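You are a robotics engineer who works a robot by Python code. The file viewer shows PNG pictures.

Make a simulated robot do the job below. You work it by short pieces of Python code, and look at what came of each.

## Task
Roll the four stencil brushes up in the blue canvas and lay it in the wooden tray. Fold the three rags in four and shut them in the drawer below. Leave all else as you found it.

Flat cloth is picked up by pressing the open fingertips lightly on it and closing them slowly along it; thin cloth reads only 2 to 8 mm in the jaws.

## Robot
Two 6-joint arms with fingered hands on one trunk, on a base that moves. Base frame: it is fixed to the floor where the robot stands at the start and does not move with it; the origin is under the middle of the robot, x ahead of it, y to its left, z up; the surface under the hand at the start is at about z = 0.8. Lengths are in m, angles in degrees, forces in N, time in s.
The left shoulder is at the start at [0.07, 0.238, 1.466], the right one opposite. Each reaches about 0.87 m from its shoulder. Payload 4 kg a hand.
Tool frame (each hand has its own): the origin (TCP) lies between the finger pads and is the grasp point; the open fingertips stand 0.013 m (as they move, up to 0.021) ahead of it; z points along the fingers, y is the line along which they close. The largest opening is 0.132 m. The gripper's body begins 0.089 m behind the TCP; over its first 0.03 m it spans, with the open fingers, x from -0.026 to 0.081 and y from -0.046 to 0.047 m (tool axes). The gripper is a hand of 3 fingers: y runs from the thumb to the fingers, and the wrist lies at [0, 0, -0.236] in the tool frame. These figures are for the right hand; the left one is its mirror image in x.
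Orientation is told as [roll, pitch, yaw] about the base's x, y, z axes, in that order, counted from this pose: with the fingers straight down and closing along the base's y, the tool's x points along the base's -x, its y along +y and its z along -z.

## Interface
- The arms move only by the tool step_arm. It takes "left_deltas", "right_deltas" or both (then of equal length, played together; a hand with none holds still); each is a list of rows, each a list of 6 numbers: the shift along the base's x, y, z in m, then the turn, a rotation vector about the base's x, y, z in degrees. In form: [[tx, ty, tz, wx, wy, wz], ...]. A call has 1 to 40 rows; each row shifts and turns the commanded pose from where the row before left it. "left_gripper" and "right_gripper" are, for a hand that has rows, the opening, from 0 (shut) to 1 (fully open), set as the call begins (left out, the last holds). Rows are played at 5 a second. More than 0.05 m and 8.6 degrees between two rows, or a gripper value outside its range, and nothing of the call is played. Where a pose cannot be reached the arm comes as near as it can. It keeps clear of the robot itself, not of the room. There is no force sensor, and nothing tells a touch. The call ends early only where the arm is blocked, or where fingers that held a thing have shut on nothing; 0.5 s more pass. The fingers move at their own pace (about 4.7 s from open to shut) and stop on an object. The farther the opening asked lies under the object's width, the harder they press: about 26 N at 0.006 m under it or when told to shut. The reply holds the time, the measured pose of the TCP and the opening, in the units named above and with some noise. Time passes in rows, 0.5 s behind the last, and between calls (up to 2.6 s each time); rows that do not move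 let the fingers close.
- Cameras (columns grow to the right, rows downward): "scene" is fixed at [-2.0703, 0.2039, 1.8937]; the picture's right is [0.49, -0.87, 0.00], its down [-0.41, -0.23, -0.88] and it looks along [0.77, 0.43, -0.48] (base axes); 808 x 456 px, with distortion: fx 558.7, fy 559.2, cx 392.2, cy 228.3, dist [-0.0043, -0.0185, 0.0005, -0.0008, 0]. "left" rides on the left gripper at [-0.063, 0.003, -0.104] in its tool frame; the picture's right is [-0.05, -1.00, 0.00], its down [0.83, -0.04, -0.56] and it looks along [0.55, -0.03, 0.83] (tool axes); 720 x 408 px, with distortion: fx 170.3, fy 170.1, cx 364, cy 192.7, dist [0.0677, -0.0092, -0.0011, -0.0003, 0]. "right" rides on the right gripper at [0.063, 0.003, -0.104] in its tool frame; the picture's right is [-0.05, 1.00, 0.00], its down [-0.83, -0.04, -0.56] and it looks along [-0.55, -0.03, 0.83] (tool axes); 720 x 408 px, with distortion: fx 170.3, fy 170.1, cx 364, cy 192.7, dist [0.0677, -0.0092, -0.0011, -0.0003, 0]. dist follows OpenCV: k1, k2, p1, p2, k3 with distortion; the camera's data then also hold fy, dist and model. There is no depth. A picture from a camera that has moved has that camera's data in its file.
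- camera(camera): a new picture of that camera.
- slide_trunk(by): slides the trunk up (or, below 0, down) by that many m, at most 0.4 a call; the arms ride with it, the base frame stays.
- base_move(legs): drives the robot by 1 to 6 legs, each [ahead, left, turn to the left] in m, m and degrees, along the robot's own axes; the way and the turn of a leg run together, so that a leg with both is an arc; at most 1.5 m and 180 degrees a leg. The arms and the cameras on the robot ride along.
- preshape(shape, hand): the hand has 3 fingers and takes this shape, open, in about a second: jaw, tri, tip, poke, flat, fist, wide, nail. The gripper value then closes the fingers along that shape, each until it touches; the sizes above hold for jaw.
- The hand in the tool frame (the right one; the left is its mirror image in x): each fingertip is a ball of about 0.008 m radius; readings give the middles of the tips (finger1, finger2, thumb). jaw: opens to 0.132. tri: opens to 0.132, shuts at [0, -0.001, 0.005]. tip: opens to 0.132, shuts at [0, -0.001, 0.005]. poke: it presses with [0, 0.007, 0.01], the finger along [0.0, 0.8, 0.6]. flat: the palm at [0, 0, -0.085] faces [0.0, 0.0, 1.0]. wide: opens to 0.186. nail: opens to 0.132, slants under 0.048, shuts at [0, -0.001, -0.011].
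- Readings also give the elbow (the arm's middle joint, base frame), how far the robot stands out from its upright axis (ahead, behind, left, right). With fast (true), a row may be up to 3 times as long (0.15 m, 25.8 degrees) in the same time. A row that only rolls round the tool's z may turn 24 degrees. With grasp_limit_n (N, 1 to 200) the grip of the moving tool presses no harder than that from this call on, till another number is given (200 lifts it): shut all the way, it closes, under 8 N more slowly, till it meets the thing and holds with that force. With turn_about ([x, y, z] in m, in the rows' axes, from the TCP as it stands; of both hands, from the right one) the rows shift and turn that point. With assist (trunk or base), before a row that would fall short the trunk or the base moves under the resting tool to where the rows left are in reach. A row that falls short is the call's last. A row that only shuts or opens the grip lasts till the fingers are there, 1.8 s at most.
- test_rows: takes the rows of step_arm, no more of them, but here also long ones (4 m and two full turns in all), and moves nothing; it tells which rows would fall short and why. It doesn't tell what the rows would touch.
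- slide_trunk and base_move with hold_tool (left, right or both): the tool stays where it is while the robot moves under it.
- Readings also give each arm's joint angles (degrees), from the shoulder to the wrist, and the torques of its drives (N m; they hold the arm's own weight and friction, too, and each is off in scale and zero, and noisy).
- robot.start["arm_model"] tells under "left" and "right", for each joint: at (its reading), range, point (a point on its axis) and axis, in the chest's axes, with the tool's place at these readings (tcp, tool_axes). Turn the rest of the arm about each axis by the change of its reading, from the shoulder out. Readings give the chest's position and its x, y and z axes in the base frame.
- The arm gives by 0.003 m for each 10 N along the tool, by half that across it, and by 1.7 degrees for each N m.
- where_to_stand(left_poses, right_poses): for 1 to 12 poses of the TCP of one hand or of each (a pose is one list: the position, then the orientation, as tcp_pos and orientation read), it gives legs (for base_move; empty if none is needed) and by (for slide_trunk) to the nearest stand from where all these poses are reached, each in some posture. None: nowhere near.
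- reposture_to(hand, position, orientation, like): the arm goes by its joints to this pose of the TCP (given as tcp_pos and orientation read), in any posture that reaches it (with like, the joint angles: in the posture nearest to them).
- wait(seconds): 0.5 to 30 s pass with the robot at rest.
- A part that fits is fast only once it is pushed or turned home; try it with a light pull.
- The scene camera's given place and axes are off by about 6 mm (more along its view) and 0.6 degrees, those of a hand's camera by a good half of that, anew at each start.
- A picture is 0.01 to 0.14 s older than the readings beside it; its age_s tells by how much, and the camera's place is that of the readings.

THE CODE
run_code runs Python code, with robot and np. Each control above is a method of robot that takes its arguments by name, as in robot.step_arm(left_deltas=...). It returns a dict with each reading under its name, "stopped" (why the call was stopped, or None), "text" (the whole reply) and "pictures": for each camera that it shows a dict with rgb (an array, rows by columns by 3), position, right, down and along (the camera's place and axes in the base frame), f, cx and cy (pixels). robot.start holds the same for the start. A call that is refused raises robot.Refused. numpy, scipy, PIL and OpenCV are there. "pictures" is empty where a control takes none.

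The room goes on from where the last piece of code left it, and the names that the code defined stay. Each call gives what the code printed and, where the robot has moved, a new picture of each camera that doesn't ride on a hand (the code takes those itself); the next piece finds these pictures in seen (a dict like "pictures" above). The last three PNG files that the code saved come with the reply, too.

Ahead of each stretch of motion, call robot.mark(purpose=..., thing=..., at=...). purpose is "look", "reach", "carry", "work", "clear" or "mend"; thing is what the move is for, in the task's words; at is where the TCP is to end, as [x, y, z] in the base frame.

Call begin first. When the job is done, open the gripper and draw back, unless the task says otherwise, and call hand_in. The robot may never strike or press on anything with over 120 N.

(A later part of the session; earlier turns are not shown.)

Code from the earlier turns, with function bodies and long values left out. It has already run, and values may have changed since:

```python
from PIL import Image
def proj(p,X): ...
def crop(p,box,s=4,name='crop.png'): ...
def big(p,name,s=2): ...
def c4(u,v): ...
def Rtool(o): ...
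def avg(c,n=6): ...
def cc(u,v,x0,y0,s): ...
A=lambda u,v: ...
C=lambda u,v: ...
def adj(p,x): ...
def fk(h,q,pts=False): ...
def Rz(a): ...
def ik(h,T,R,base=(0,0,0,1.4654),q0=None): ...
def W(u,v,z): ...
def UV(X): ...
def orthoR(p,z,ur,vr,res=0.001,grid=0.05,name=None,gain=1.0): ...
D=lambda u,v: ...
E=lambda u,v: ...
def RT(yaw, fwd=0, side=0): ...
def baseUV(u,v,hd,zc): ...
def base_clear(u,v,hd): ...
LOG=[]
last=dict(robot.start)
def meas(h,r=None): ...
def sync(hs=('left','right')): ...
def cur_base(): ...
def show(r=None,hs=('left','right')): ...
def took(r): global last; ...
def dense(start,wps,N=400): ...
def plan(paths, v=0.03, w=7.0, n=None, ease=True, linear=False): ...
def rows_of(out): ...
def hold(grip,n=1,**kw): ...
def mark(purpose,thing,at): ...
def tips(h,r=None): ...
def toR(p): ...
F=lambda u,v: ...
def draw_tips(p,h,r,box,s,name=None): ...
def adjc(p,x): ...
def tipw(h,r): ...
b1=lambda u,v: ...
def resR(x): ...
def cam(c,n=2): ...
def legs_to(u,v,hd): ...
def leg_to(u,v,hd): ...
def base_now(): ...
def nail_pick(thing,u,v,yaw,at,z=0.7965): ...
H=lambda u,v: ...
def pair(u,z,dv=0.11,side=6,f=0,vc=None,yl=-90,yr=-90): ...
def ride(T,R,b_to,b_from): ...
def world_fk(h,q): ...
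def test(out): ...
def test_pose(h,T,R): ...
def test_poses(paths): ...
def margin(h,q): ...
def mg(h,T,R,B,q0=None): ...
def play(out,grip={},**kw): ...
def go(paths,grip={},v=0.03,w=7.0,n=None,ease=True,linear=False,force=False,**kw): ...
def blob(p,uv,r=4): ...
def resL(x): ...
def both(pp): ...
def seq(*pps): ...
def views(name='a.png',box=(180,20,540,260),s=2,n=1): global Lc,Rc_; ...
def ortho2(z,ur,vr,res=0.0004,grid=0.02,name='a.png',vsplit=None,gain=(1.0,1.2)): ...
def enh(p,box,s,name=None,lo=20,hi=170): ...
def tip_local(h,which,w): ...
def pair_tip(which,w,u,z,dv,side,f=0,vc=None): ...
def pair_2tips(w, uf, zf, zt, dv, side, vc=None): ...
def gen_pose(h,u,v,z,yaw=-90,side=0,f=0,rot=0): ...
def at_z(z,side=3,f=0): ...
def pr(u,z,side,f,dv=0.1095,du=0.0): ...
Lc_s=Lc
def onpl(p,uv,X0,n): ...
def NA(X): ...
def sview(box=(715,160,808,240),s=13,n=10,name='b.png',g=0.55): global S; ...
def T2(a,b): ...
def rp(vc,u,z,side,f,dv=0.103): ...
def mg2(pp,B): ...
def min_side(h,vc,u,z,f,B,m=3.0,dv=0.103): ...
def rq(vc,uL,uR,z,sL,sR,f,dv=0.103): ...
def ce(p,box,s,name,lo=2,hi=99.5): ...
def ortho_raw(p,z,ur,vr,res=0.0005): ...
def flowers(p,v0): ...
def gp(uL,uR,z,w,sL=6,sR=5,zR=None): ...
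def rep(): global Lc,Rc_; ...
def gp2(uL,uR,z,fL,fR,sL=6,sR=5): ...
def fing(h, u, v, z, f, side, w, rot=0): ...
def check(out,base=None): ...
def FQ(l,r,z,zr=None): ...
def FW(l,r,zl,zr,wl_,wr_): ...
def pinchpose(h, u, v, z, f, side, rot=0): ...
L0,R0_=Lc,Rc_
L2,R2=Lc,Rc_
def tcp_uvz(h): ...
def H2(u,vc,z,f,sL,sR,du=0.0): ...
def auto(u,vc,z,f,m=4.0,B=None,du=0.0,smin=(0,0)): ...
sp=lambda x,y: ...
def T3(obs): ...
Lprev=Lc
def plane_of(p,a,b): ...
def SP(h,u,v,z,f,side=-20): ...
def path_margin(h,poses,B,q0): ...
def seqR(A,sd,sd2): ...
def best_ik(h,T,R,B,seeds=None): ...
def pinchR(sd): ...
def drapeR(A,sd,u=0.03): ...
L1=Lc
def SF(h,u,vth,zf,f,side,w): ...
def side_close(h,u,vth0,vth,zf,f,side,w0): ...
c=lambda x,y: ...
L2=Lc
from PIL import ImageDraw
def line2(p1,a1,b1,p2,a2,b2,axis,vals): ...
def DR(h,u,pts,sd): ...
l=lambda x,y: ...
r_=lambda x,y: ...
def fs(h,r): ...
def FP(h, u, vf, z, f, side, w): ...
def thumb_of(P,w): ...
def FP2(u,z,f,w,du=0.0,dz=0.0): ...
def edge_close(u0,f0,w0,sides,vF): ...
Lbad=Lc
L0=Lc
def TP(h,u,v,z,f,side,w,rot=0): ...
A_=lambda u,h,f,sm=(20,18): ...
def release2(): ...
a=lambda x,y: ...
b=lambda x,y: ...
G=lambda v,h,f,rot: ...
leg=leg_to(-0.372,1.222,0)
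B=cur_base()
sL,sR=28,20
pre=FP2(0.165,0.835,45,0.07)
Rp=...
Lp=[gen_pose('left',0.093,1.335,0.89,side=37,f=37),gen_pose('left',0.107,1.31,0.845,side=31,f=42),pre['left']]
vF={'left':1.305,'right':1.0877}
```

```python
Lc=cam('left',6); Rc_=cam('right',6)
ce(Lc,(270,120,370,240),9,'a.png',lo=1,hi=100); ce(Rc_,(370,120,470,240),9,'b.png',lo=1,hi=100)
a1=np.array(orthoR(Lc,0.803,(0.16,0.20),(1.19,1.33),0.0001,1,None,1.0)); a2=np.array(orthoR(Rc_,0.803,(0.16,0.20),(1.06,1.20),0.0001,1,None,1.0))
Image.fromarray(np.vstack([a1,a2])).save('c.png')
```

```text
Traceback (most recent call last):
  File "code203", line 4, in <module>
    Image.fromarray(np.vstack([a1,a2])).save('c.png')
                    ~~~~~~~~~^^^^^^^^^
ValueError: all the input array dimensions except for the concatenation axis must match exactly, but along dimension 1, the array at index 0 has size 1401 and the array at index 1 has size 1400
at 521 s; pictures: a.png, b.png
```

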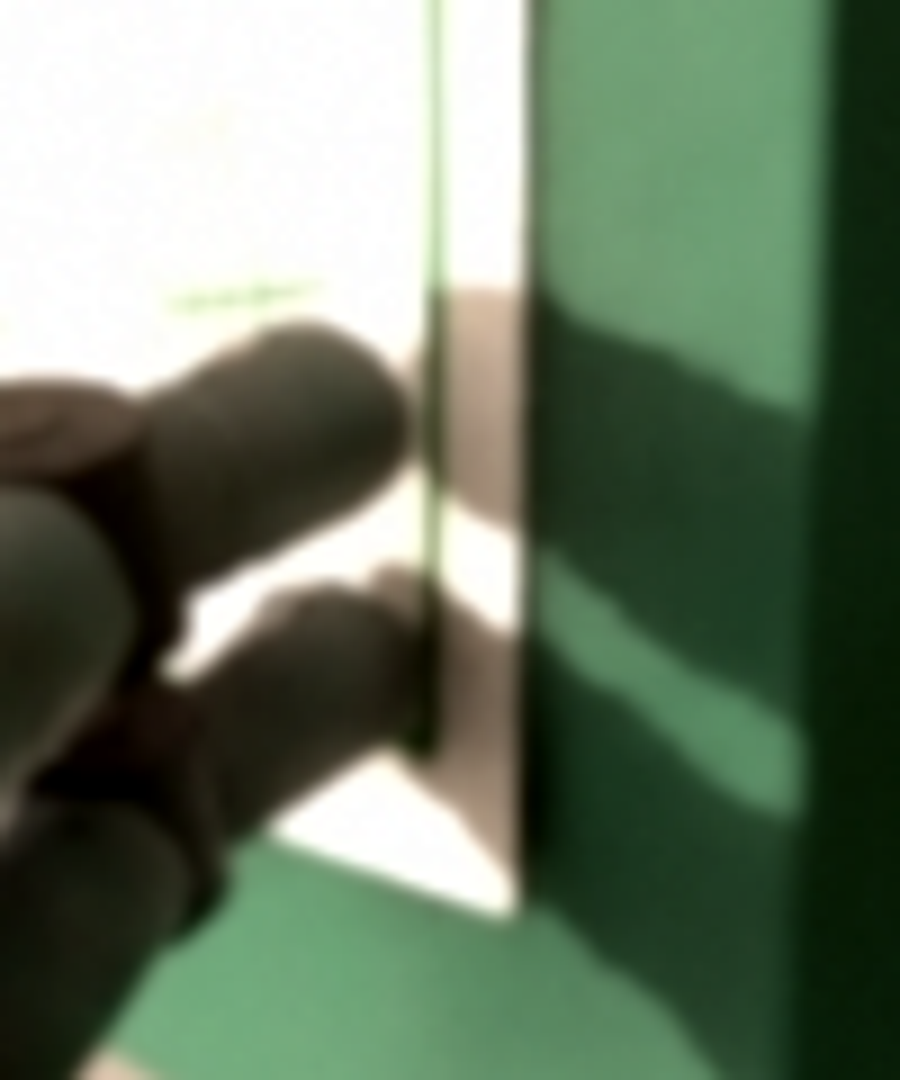

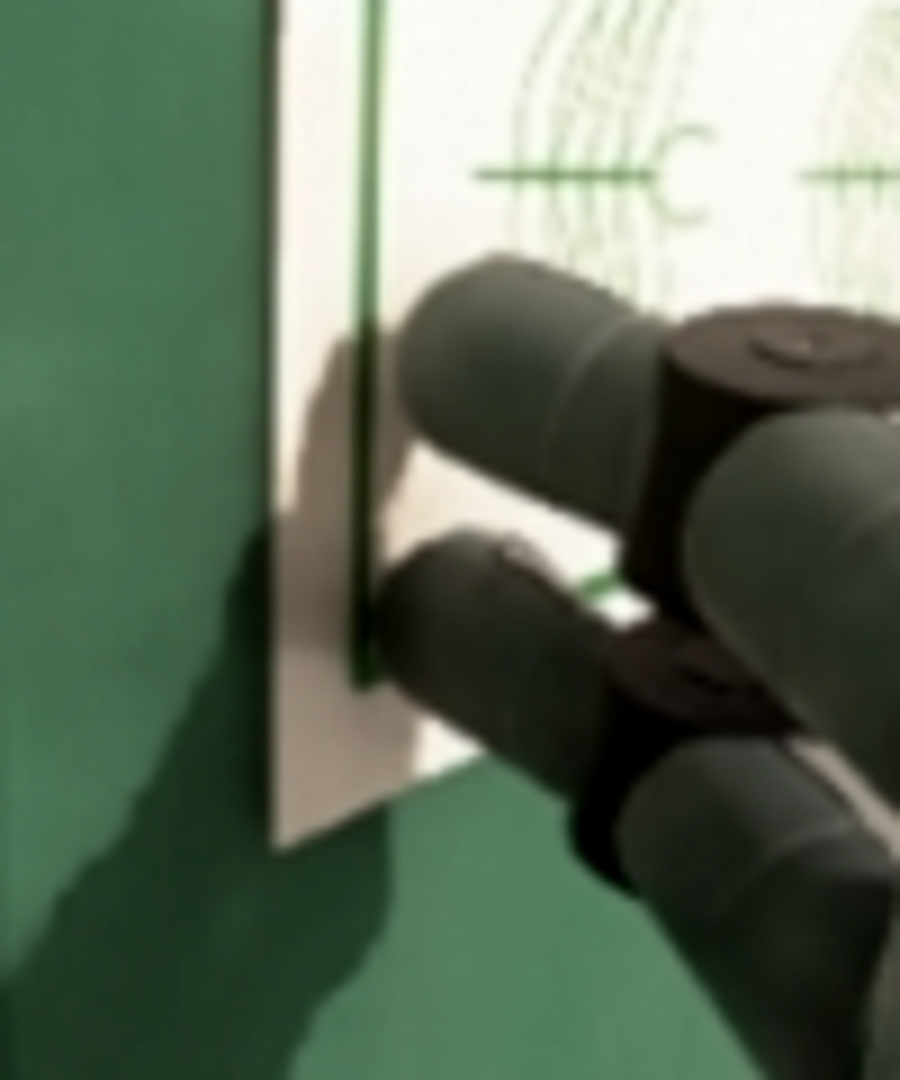

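```python
mark('mend','cream rag',W(0.16,1.2,0.785))
vF={'left':1.3195,'right':1.0890}
v0={'left':1.305,'right':1.0877}
def FPv(u,z,f,w,vv): return {'left':FP('left',u,vv['left'],z,f,sL,w),'right':FP('right',u,vv['right'],z,f,sR,w)}
go(seq(FPv(0.198,0.815,45,0.07,v0),FPv(0.221,0.815,45,0.07,vF),FPv(0.221,0.8052,45,0.07,vF)),v=0.011)
print(tips('left'),tips('right'))
mark('work','cream rag',W(0.14,1.2,0.80))
go(both(FP2(0.203,0.8052,45,0.07)),v=0.003,ease=False)
views('a.png',(230,100,500,260),3,2)
ortho2(0.803,(0.10,0.28),(1.03,1.37),0.0004,0.02,'b.png',gain=(0.9,1.0))
print(tips('left'),tips('right'))
```

```text
check left rows 7 min margin 3.7 at 1 worst err 0.0001 q end [  6.  -4.   0.  58.  54. -31. -52.]
check right rows 7 min margin 7.2 at 1 worst err 0.0001 q end [  4.  -4.   0.  62.  39. -28. -39.]
t 522.8 stopped None base [-0.2772, 1.2448, -4.6] chest z 1.4098
left uvz [0.1827 1.3112 0.7829] err mm [-0.8 -0.1  1. ] rot err [-0.2 -0.2 -0.3] w 0.0703 q [5.6, -3.4, 0.0, 58.6, 54.4, -32.0, -52.1] tq [7.67, -0.46, 0.36, 4.24, 0.4, 0.21, 0.11]
right uvz [0.1836 1.098  0.7816] err mm [-0.8 -0.6  0.6] rot err [-0.  -0.2 -0.1] w 0.0703 q [3.1, -4.6, 0.0, 63.2, 38.6, -27.4, -38.7] tq [7.53, -1.43, -0.17, 6.14, 0.18, 0.32, 0.05]
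[[0.212  1.2985 0.8147]
 [0.2204 1.3208 0.8072]
 [0.1532 1.3091 0.7491]] [[0.2146 1.1114 0.8119]
 [0.2214 1.0886 0.8069]
 [0.1551 1.0987 0.7474]]
check left rows 7 min margin 5.6 at 6 worst err 0.0001 q end [  2.  -4.   0.  62.  53. -32. -51.]
check right rows 7 min margin 7.2 at 6 worst err 0.0000 q end [  0.  -4.   0.  66.  38. -28. -39.]
t 524.6 stopped None base [-0.2772, 1.2448, -4.6] chest z 1.4097
left uvz [0.1652 1.3111 0.7826] err mm [-0.3 -0.2  0.7] rot err [-0.2 -0.1 -0.3] w 0.0708 q [2.0, -3.6, 0.0, 62.8, 53.3, -32.5, -51.1] tq [4.47, -1.34, 0.33, 3.69, 0.1, -0.45, 0.2]
right uvz [0.1654 1.0985 0.7814] err mm [-1.  -0.1  0.4] rot err [-0.  -0.2 -0.1] w 0.07 q [-0.4, -4.8, 0.0, 67.2, 37.9, -27.9, -38.3] tq [6.4, -0.5, -0.18, 4.74, 0.25, -0.02, 0.03]
[[0.1945 1.2983 0.8143]
 [0.2042 1.3196 0.8054]
 [0.1356 1.309  0.7488]] [[0.1964 1.1119 0.8117]
 [0.2015 1.0889 0.8057]
 [0.137  1.0993 0.7472]]
at 525 s; pictures: scene, a.png, b.png
```

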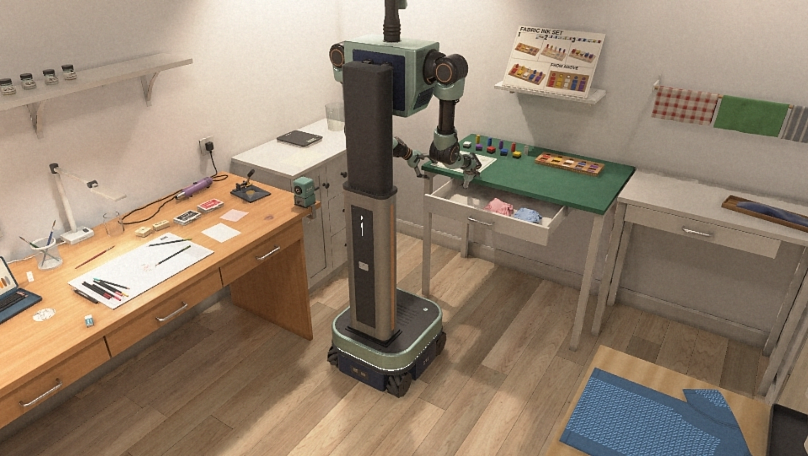

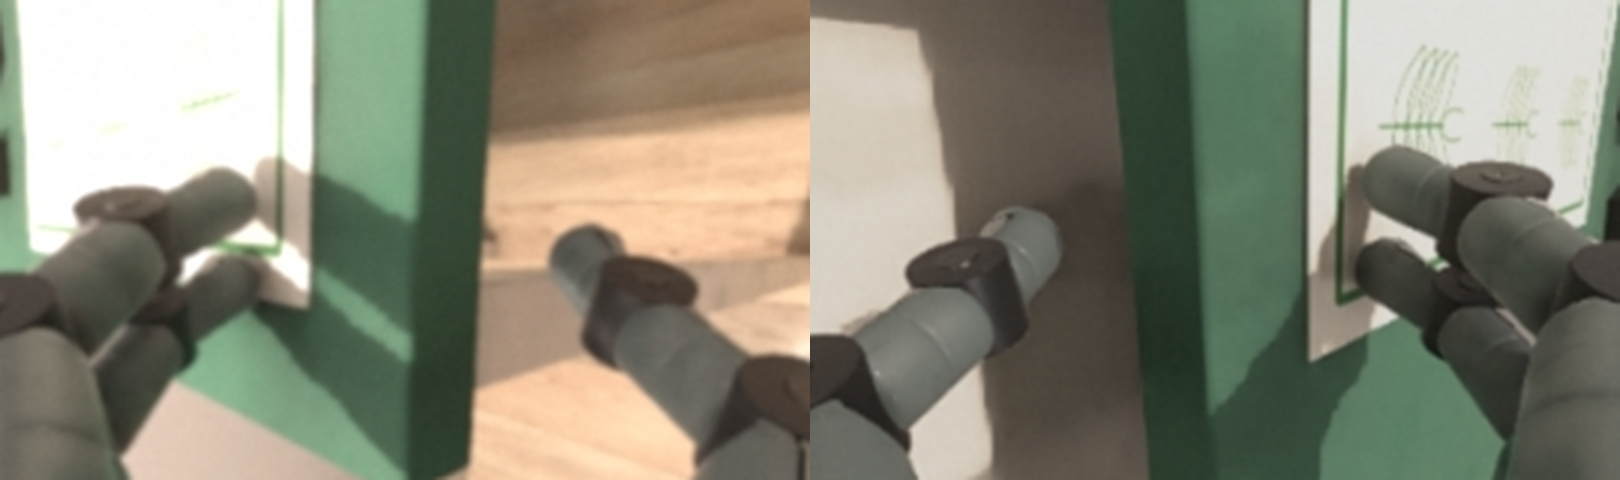

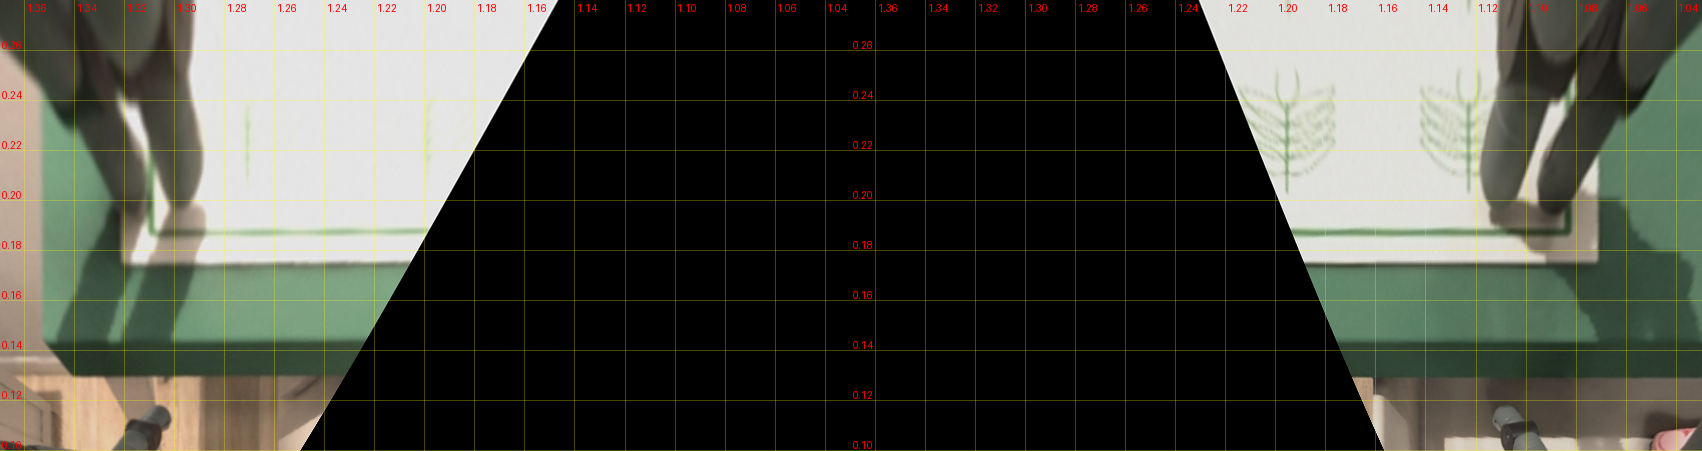

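```python
pics={k:v for k,v in globals().items() if isinstance(v,dict) and 'rgb' in v and 'position' in v}
for k,v in pics.items(): print(k,np.round(UV(v['position']),3),v['rgb'].shape)
Lc=cam('left',6); Rc_=cam('right',6)
ce(Lc,(270,140,360,230),11,'a.png',lo=0.5,hi=100); ce(Rc_,(380,140,470,230),11,'b.png',lo=0.5,hi=100)
print(last['text'][-900:])
```

```text
S [-2.079  0.048  1.892] (456, 808, 3)
L [0.4   0.303 0.939] (408, 720, 3)
Rr [ 0.459 -0.116  1.012] (408, 720, 3)
Sc [-2.079  0.048  1.892] (456, 808, 3)
SR [-2.077 -0.108  1.892] (456, 808, 3)
R1 [0.117 0.316 0.991] (408, 720, 3)
L1 [0.026 0.766 1.071] (408, 720, 3)
S1 [-2.079  0.048  1.892] (456, 808, 3)
R2 [0.02  0.518 0.818] (408, 720, 3)
Ra [0.406 0.352 0.913] (408, 720, 3)
Rb [ 0.606 -0.027  0.924] (408, 720, 3)
R3 [0.359 0.205 0.97 ] (408, 720, 3)
pp [0.105 0.418 1.082] (408, 720, 3)
L2 [0.026 0.766 1.081] (408, 720, 3)
Lc [0.083 1.304 0.87 ] (408, 720, 3)
Rc_ [0.085 1.119 0.868] (408, 720, 3)
SR1 [-2.077 -0.108  1.892] (456, 808, 3)
Lc_s [0.027 0.633 1.092] (408, 720, 3)
Rc_s [0.227 0.416 1.083] (408, 720, 3)
S_s [-2.079  0.048  1.892] (456, 808, 3)
L0 [0.043 0.995 0.818] (408, 720, 3)
R0_ [0.034 0.514 0.886] (408, 720, 3)
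Lprev [0.059 0.702 0.989] (408, 720, 3)
Rprev [0.07  0.437 0.99 ] (408, 720, 3)
Lbad [0.02  0.995 0.84 ] (408, 720, 3)
3.6, 0.0, 62.8, 53.3, -32.5, -51.1]
left_joint torques: [4.47, -1.34, 0.33, 3.69, 0.1, -0.45, 0.2]
left_elbow: [-0.148, 1.45, 1.091]
right_tcp_pos: [0.2473, 1.083, 0.7814]
right_orientation: [47.0, 13.9, -79.9]
right_grip_width: 0.07
right_shape: jaw
right_fingertips: [[0.0124, 0.0433, 0.0052], [-0.0119, 0.0427, 0.0047], [-0.0006, -0.0443, 0.0039]]
right_joint angles: [-0.4, -4.8, 0.0, 67.2, 37.9, -27.9, -38.3]
right_joint torques: [6.4, -0.5, -0.18, 4.74, 0.25, -0.02, 0.03]
right_elbow: [-0.196, 1.024, 1.091]
left joints allow a turn about the tool's z of: [120.0, -220.0]
right joints allow a turn about the tool's z of: [210.0, -130.0]
trunk travel left (down, up): [-0.856, 0.084]
robot x, y, heading: [-0.2772, 1.2448, -4.6]
stands out: [0.58, 0.26, 0.3, 0.3]
chest position: [-0.2738, 1.2424, 1.4097]
chest axes: [[0.9968, -0.0798, -0.0017], [0.0798, 0.9968, 0.0], [0.0017, -0.0001, 1.0]]
at 525 s; pictures: a.png, b.png
```

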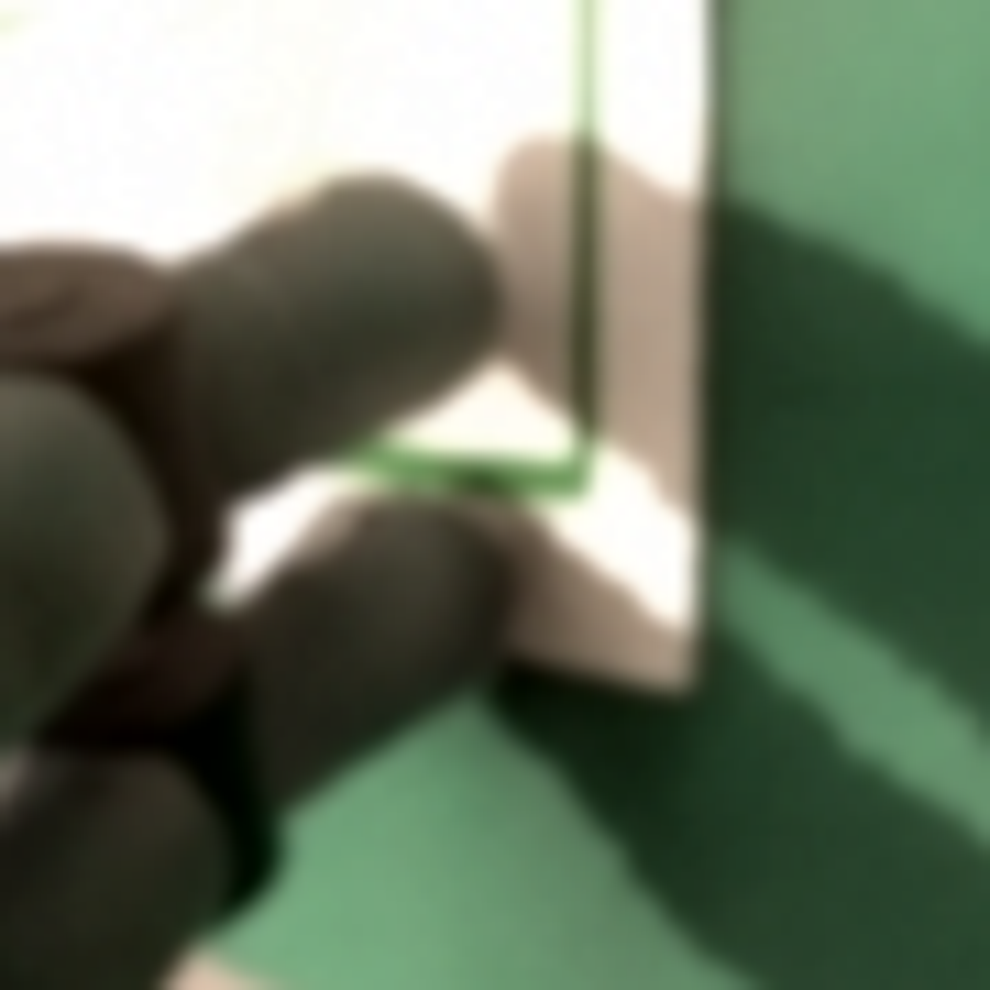

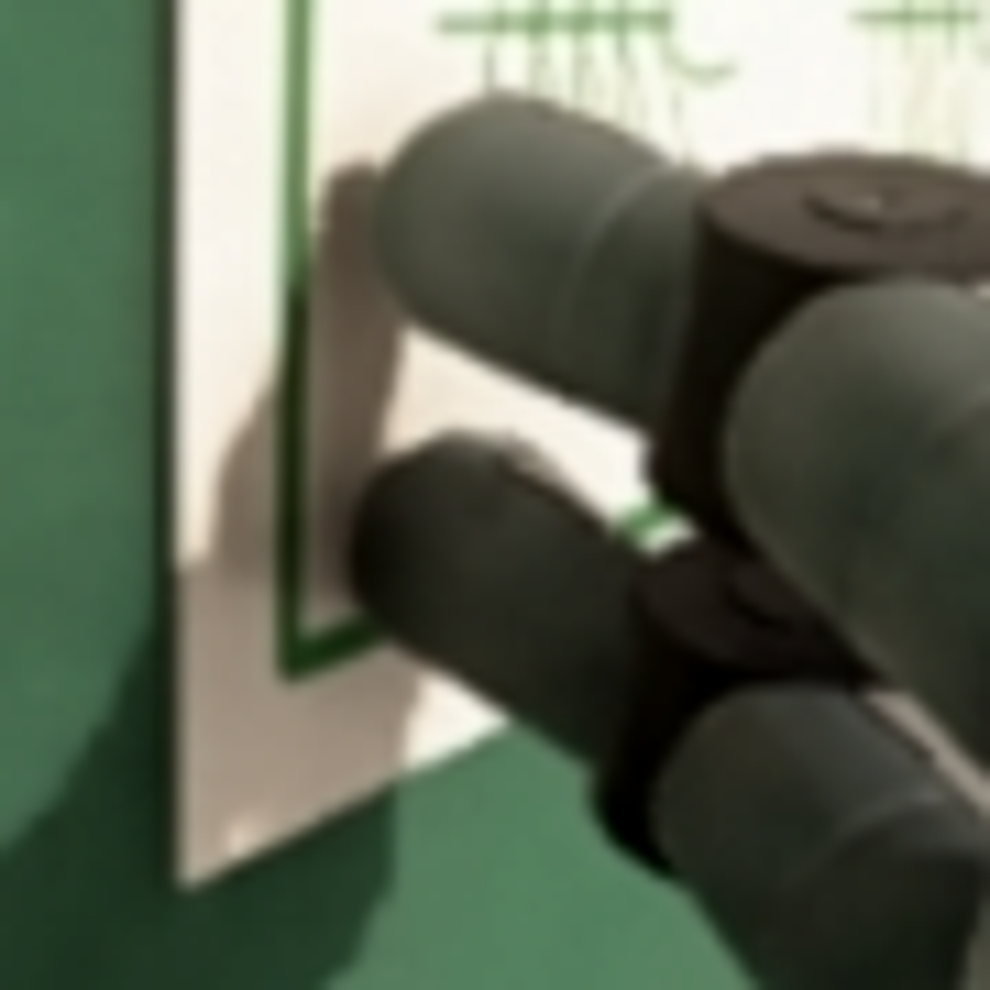

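```python
def overlay(p,h,box,s,name):
    im=ce(p,box,s,None,lo=0.5,hi=100).convert('RGB'); d=ImageDraw.Draw(im); tp=tips(h)
    P=lambda X:tuple((proj(p,X)+.5-np.array(box[:2]))*s)
    for t in tp[:2]:
        C=W(*t); vd=C-p['position']; vd/=np.linalg.norm(vd); e1=np.cross(vd,[0,0,1]); e1/=np.linalg.norm(e1); e2=np.cross(vd,e1)
        d.line([P(C+0.008*(np.cos(a)*e1+np.sin(a)*e2)) for a in np.linspace(0,6.29,40)],fill='red')
    t=tp[1]
    for z,col in ((0.803,'cyan'),(0.800,'yellow')):
        rr=np.sqrt(max(0,0.008**2-(t[2]-z)**2)); d.line([P(W(t[0]+rr*np.cos(a),t[1]+rr*np.sin(a),z)) for a in np.linspace(0,6.29,40)],fill=col)
    im.save(name)
overlay(Lc,'left',(270,140,360,230),11,'a.png'); overlay(Rc_,'right',(380,140,470,230),11,'b.png')
ims=[ce(p,bx,6,None) for p,bx in [(Lbad,(290,190,380,270)),(L0,(290,190,380,270))]]
im=Image.new('RGB',(1080,480)); im.paste(ims[0],(0,0)); im.paste(ims[1],(540,0)); im.save('c.png')
```

```text
at 525 s; pictures: a.png, b.png, c.png
```

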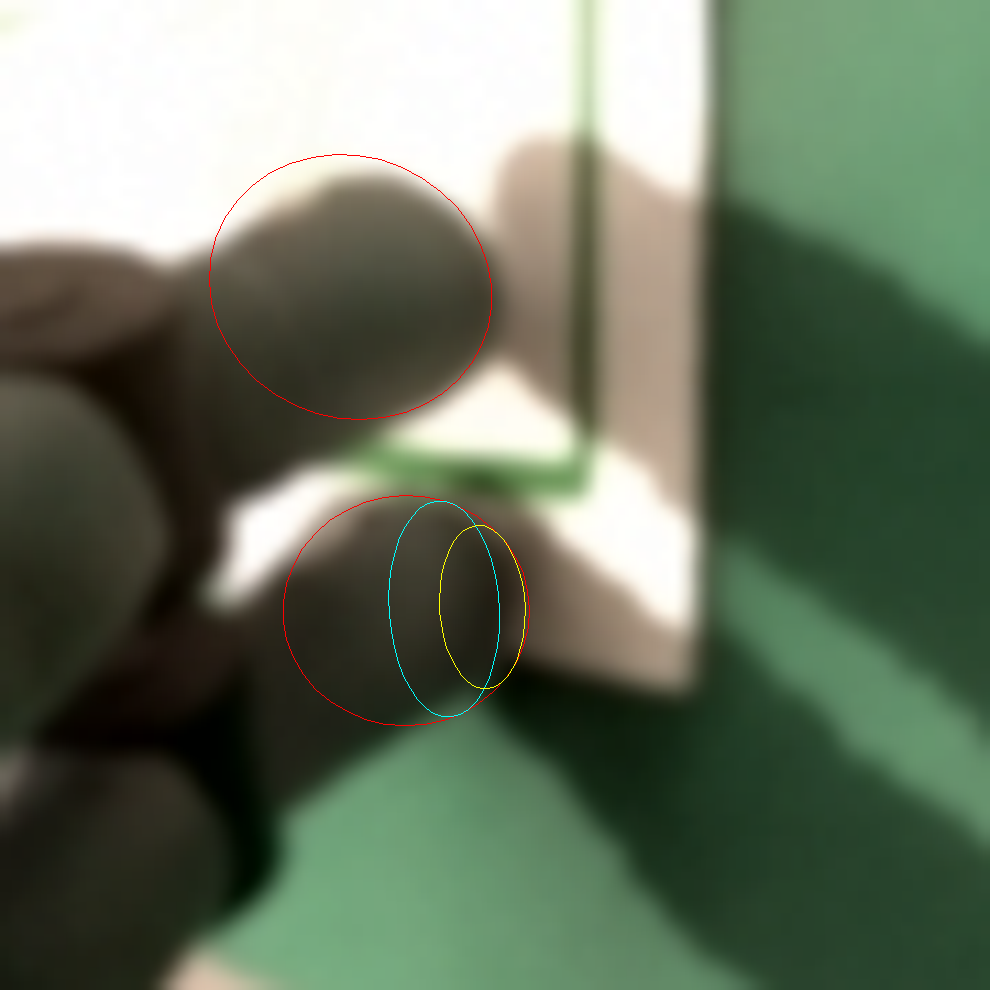

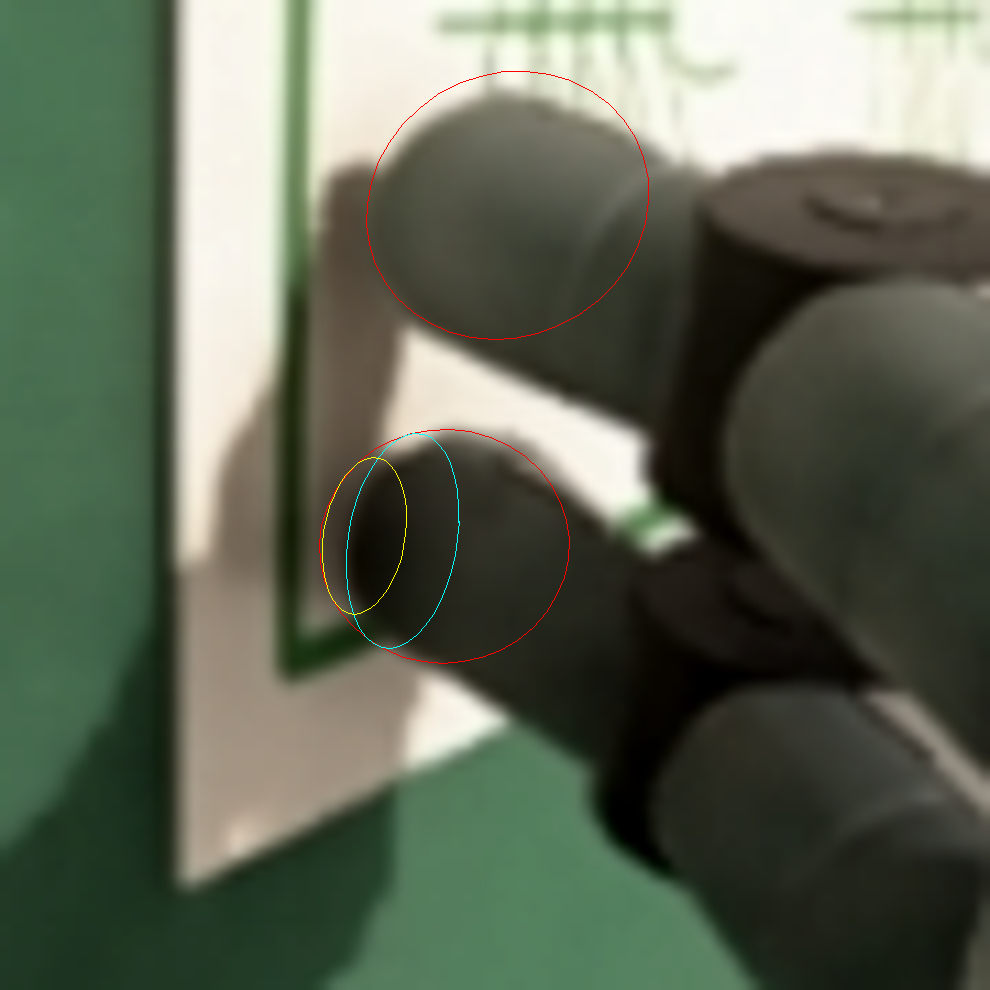

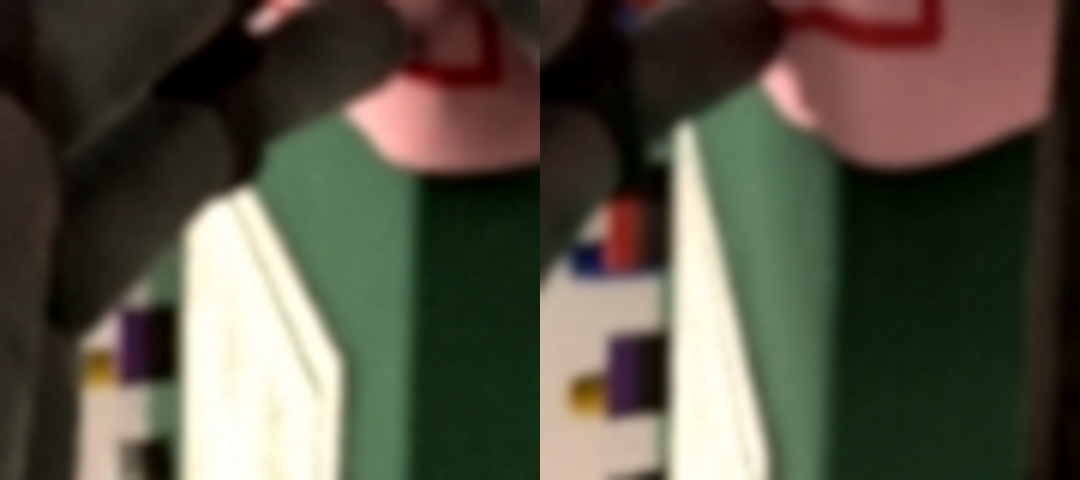

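```python
ims=[]
for p in (Lc_s,Lprev,L1,L2):
    ims.append(orthoR(p,0.800,(0.13,0.23),(0.74,1.16),0.0003,1,None,0.95))
w_=min(i.width for i in ims); Image.fromarray(np.vstack([np.array(i)[:,:w_] for i in ims])).save('a.png')
ce(R2,(330,0,520,220),5,'b.png'); ce(R0_,(330,0,560,220),5,'c.png')
```

```text
at 525 s; pictures: a.png, b.png, c.png
```

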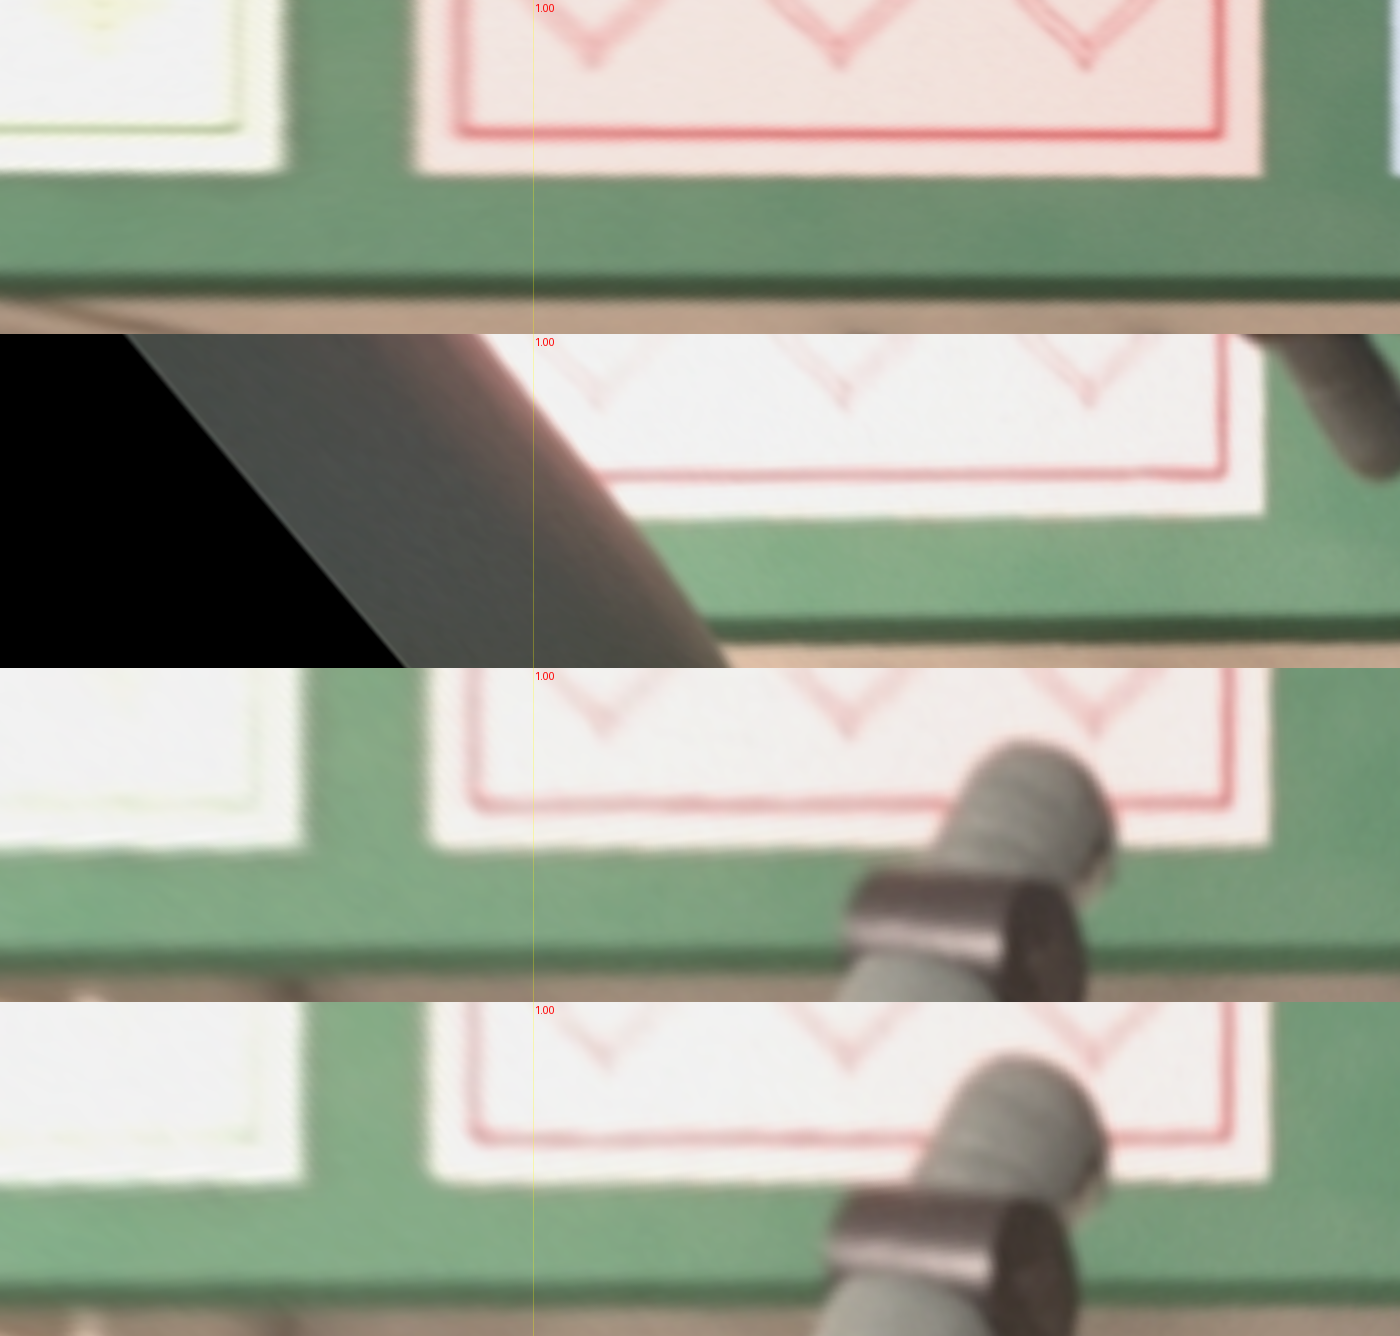

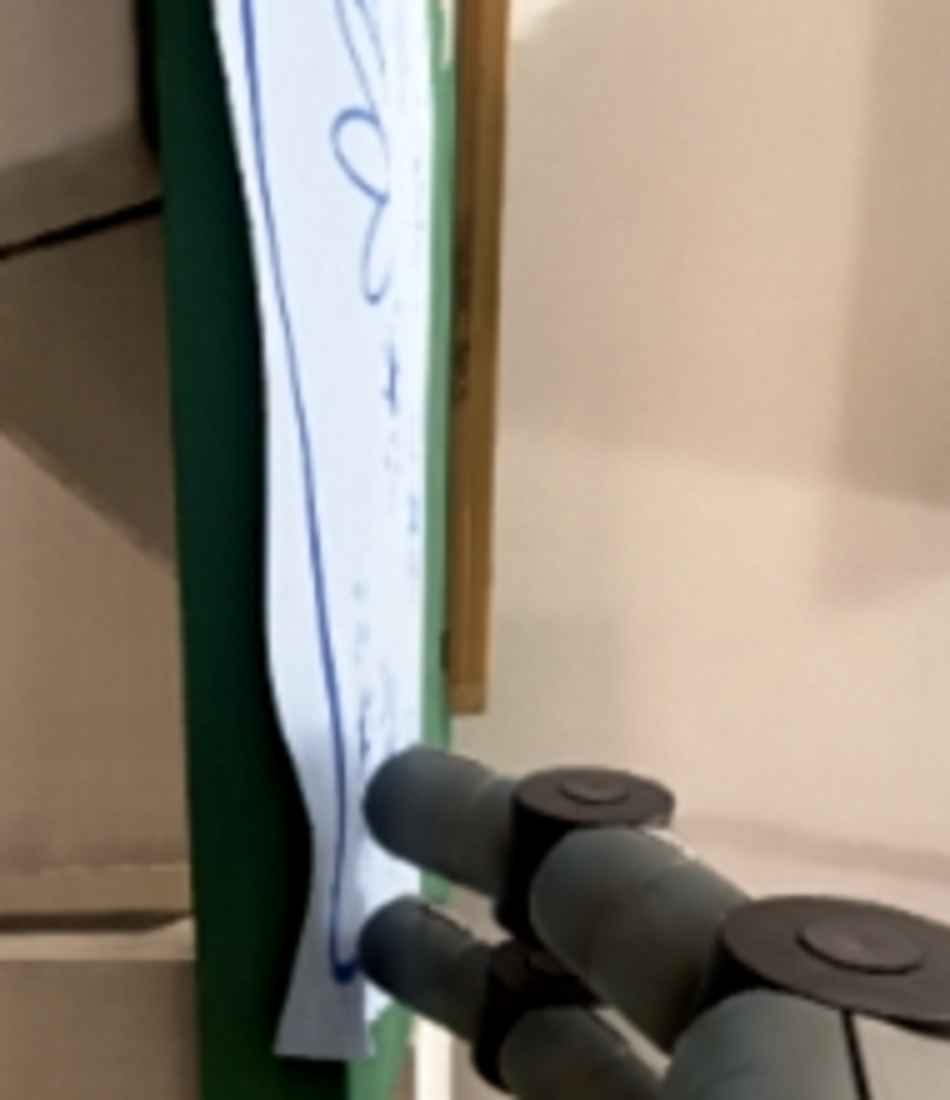

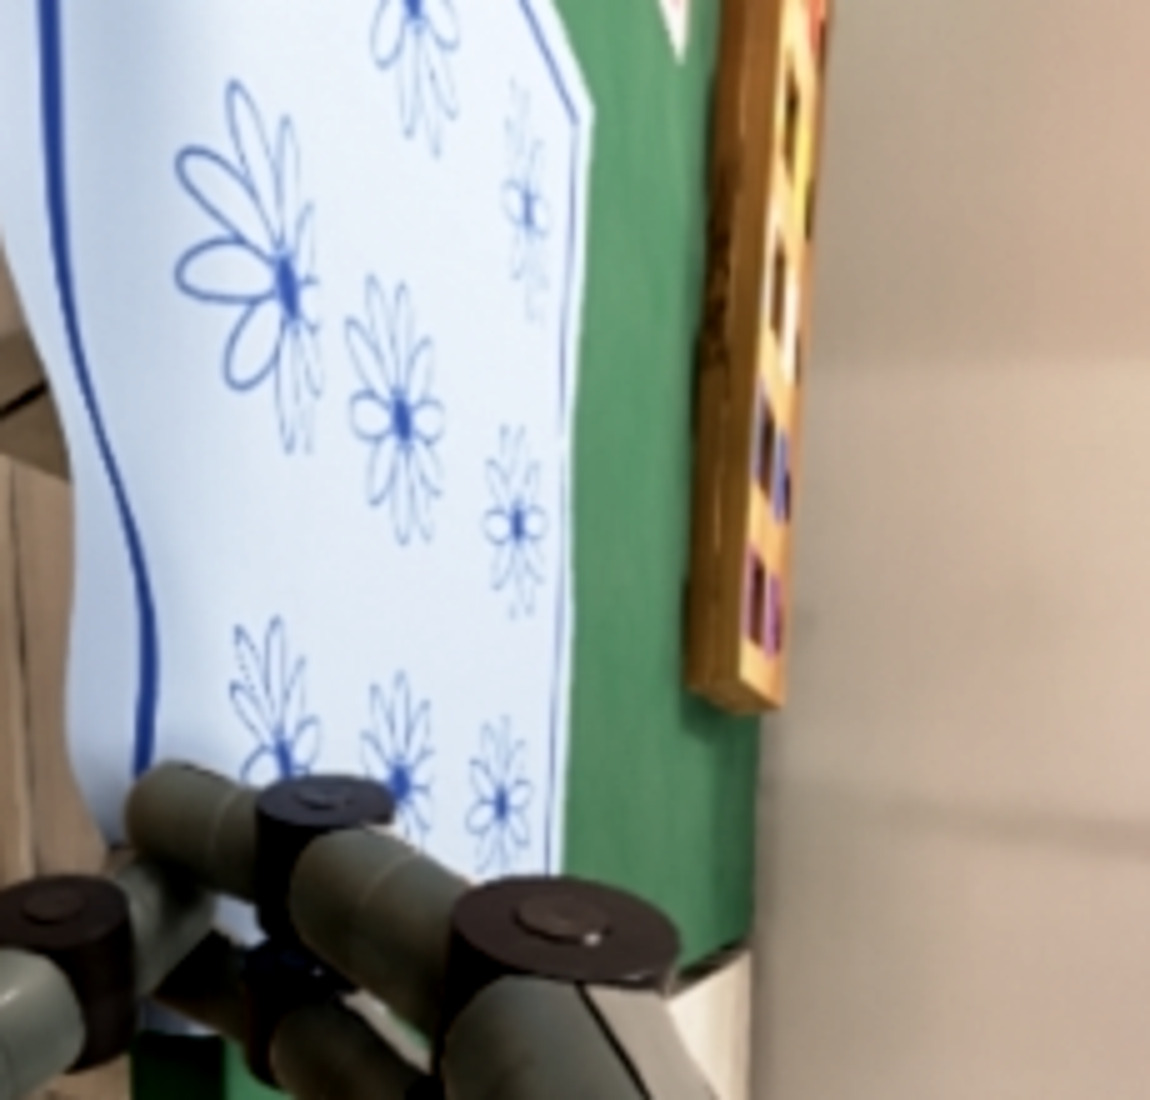

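```python
mark('mend','cream rag',W(0.18,1.2,0.80))
go(seq(FP2(0.206,0.815,45,0.07),FP2(0.218,0.820,45,0.07)),v=0.008,ease=False)
took(robot.wait(seconds=3)); show()
views('a.png',(230,100,500,260),3,3)
ortho2(0.803,(0.10,0.28),(1.03,1.37),0.0004,0.02,'b.png',gain=(0.9,1.0))
print(tips('left'),tips('right'))
```

```text
check left rows 3 min margin 5.5 at 1 worst err 0.0001 q end [  4.  -4.   0.  63.  49. -34. -47.]
check right rows 3 min margin 7.1 at 1 worst err 0.0001 q end [  2.  -5.   0.  68.  35. -30. -35.]
t 525.8 stopped None base [-0.2772, 1.2448, -4.6] chest z 1.4097
left uvz [0.1796 1.311  0.7967] err mm [-0.9 -0.3  0. ] rot err [-0.1  0.1  0.1] w 0.0697 q [3.1, -3.8, 0.0, 64.6, 49.1, -33.9, -46.2] tq [7.56, -1.48, 0.3, 5.59, 0.53, 0.22, 0.05]
right uvz [0.1808 1.0983 0.7953] err mm [-0.6 -0.2 -0.5] rot err [-0.1  0.1 -0. ] w 0.07 q [1.1, -4.8, 0.0, 68.5, 34.5, -30.3, -34.4] tq [7.77, -0.9, -0.14, 6.79, 0.35, 0.46, -0.01]
t 528.8 stopped None base [-0.2772, 1.2448, -4.6] chest z 1.4097
left uvz [0.1797 1.311  0.7967] err mm [-0.8 -0.3  0. ] rot err [-0.1  0.1  0.1] w 0.07 q [3.1, -3.8, 0.0, 64.6, 49.1, -33.9, -46.2] tq [7.98, -1.24, 0.34, 5.37, 0.46, 0.15, 0.1]
right uvz [0.1809 1.0982 0.7954] err mm [-0.5 -0.4 -0.4] rot err [-0.1  0.1 -0. ] w 0.07 q [1.2, -4.8, 0.0, 68.4, 34.5, -30.3, -34.4] tq [8.33, -1.31, -0.14, 6.62, 0.32, 0.43, 0.03]
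[[0.2092 1.2984 0.8283]
 [0.2167 1.3195 0.8196]
 [0.1519 1.309  0.7619]] [[0.212  1.1116 0.8255]
 [0.2171 1.0886 0.8196]
 [0.1523 1.0989 0.7614]]
at 529 s; pictures: scene, a.png, b.png
```

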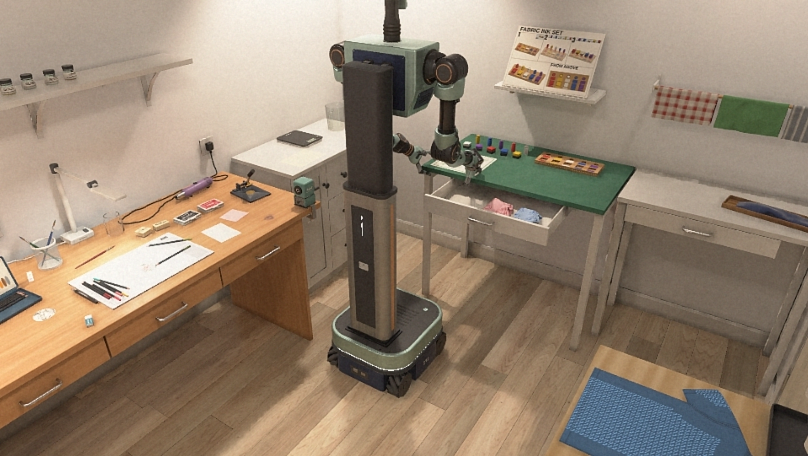

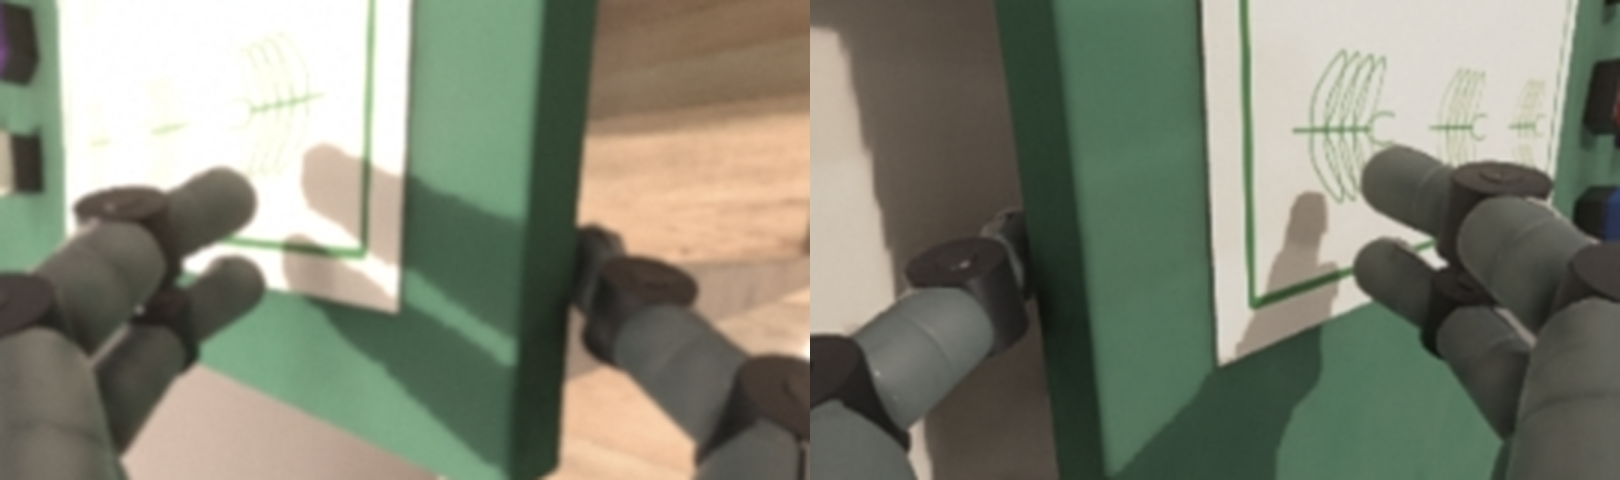

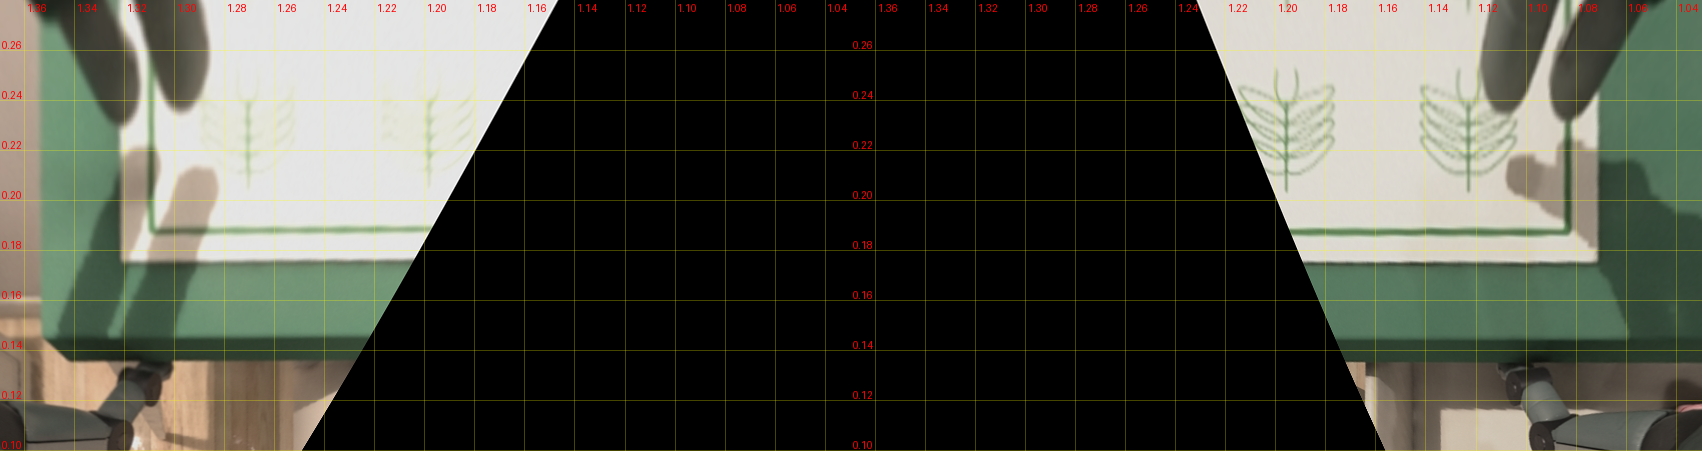

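```python
for r in LOG:
    if r['t'] in (410.5,412.6,414.5,417.9,516.9,519.0,521.0,522.8,524.6,528.8):
        print(r['t'],*['| %s z%.4f tq'%(h[0],tips(h,r)[1][2])+str([r[h+'_joint torques'][i] for i in (0,3,5)]) for h in ('left','right')])
Lc=cam('left',4); Rc_=cam('right',4)
for z in (0.800,0.803):
    a1=np.array(orthoR(Lc,z,(0.17,0.40),(1.16,1.24),0.0003,0.02,None,0.9)); a2=np.array(orthoR(Rc_,z,(0.17,0.40),(1.16,1.24),0.0003,0.02,None,1.0))
    if z==0.8: rows=[a1,a2]
    else: rows+=[a1,a2]
Image.fromarray(np.hstack(rows)).save('a.png')
crop(Rc_,(0,0,720,408),2,'b.png'); crop(Lc,(0,0,720,408),2,'c.png')
```

```text
410.5 | l z0.8350 tq[5.62, 5.15, 0.26] | r z0.8356 tq[5.94, 6.51, 0.51]
412.6 | l z0.8080 tq[7.96, 4.11, 0.2] | r z0.8072 tq[7.92, 5.53, 0.28]
414.5 | l z0.8083 tq[3.83, 3.23, -0.47] | r z0.8076 tq[4.92, 4.05, -0.33]
417.9 | l z0.8086 tq[1.2, 2.7, -0.5] | r z0.8079 tq[2.71, 4.22, -0.31]
516.9 | l z0.8339 tq[4.81, 5.75, 0.1] | r z0.8352 tq[5.45, 7.08, 0.54]
519.0 | l z0.8079 tq[7.54, 4.86, 0.18] | r z0.8074 tq[7.97, 6.13, 0.44]
521.0 | l z0.8079 tq[6.26, 5.19, -0.06] | r z0.8073 tq[7.82, 6.04, 0.42]
522.8 | l z0.8072 tq[7.67, 4.24, 0.21] | r z0.8069 tq[7.53, 6.14, 0.32]
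524.6 | l z0.8054 tq[4.47, 3.69, -0.45] | r z0.8057 tq[6.4, 4.74, -0.02]
528.8 | l z0.8196 tq[7.98, 5.37, 0.15] | r z0.8196 tq[8.33, 6.62, 0.43]
at 529 s; pictures: a.png, b.png, c.png
```

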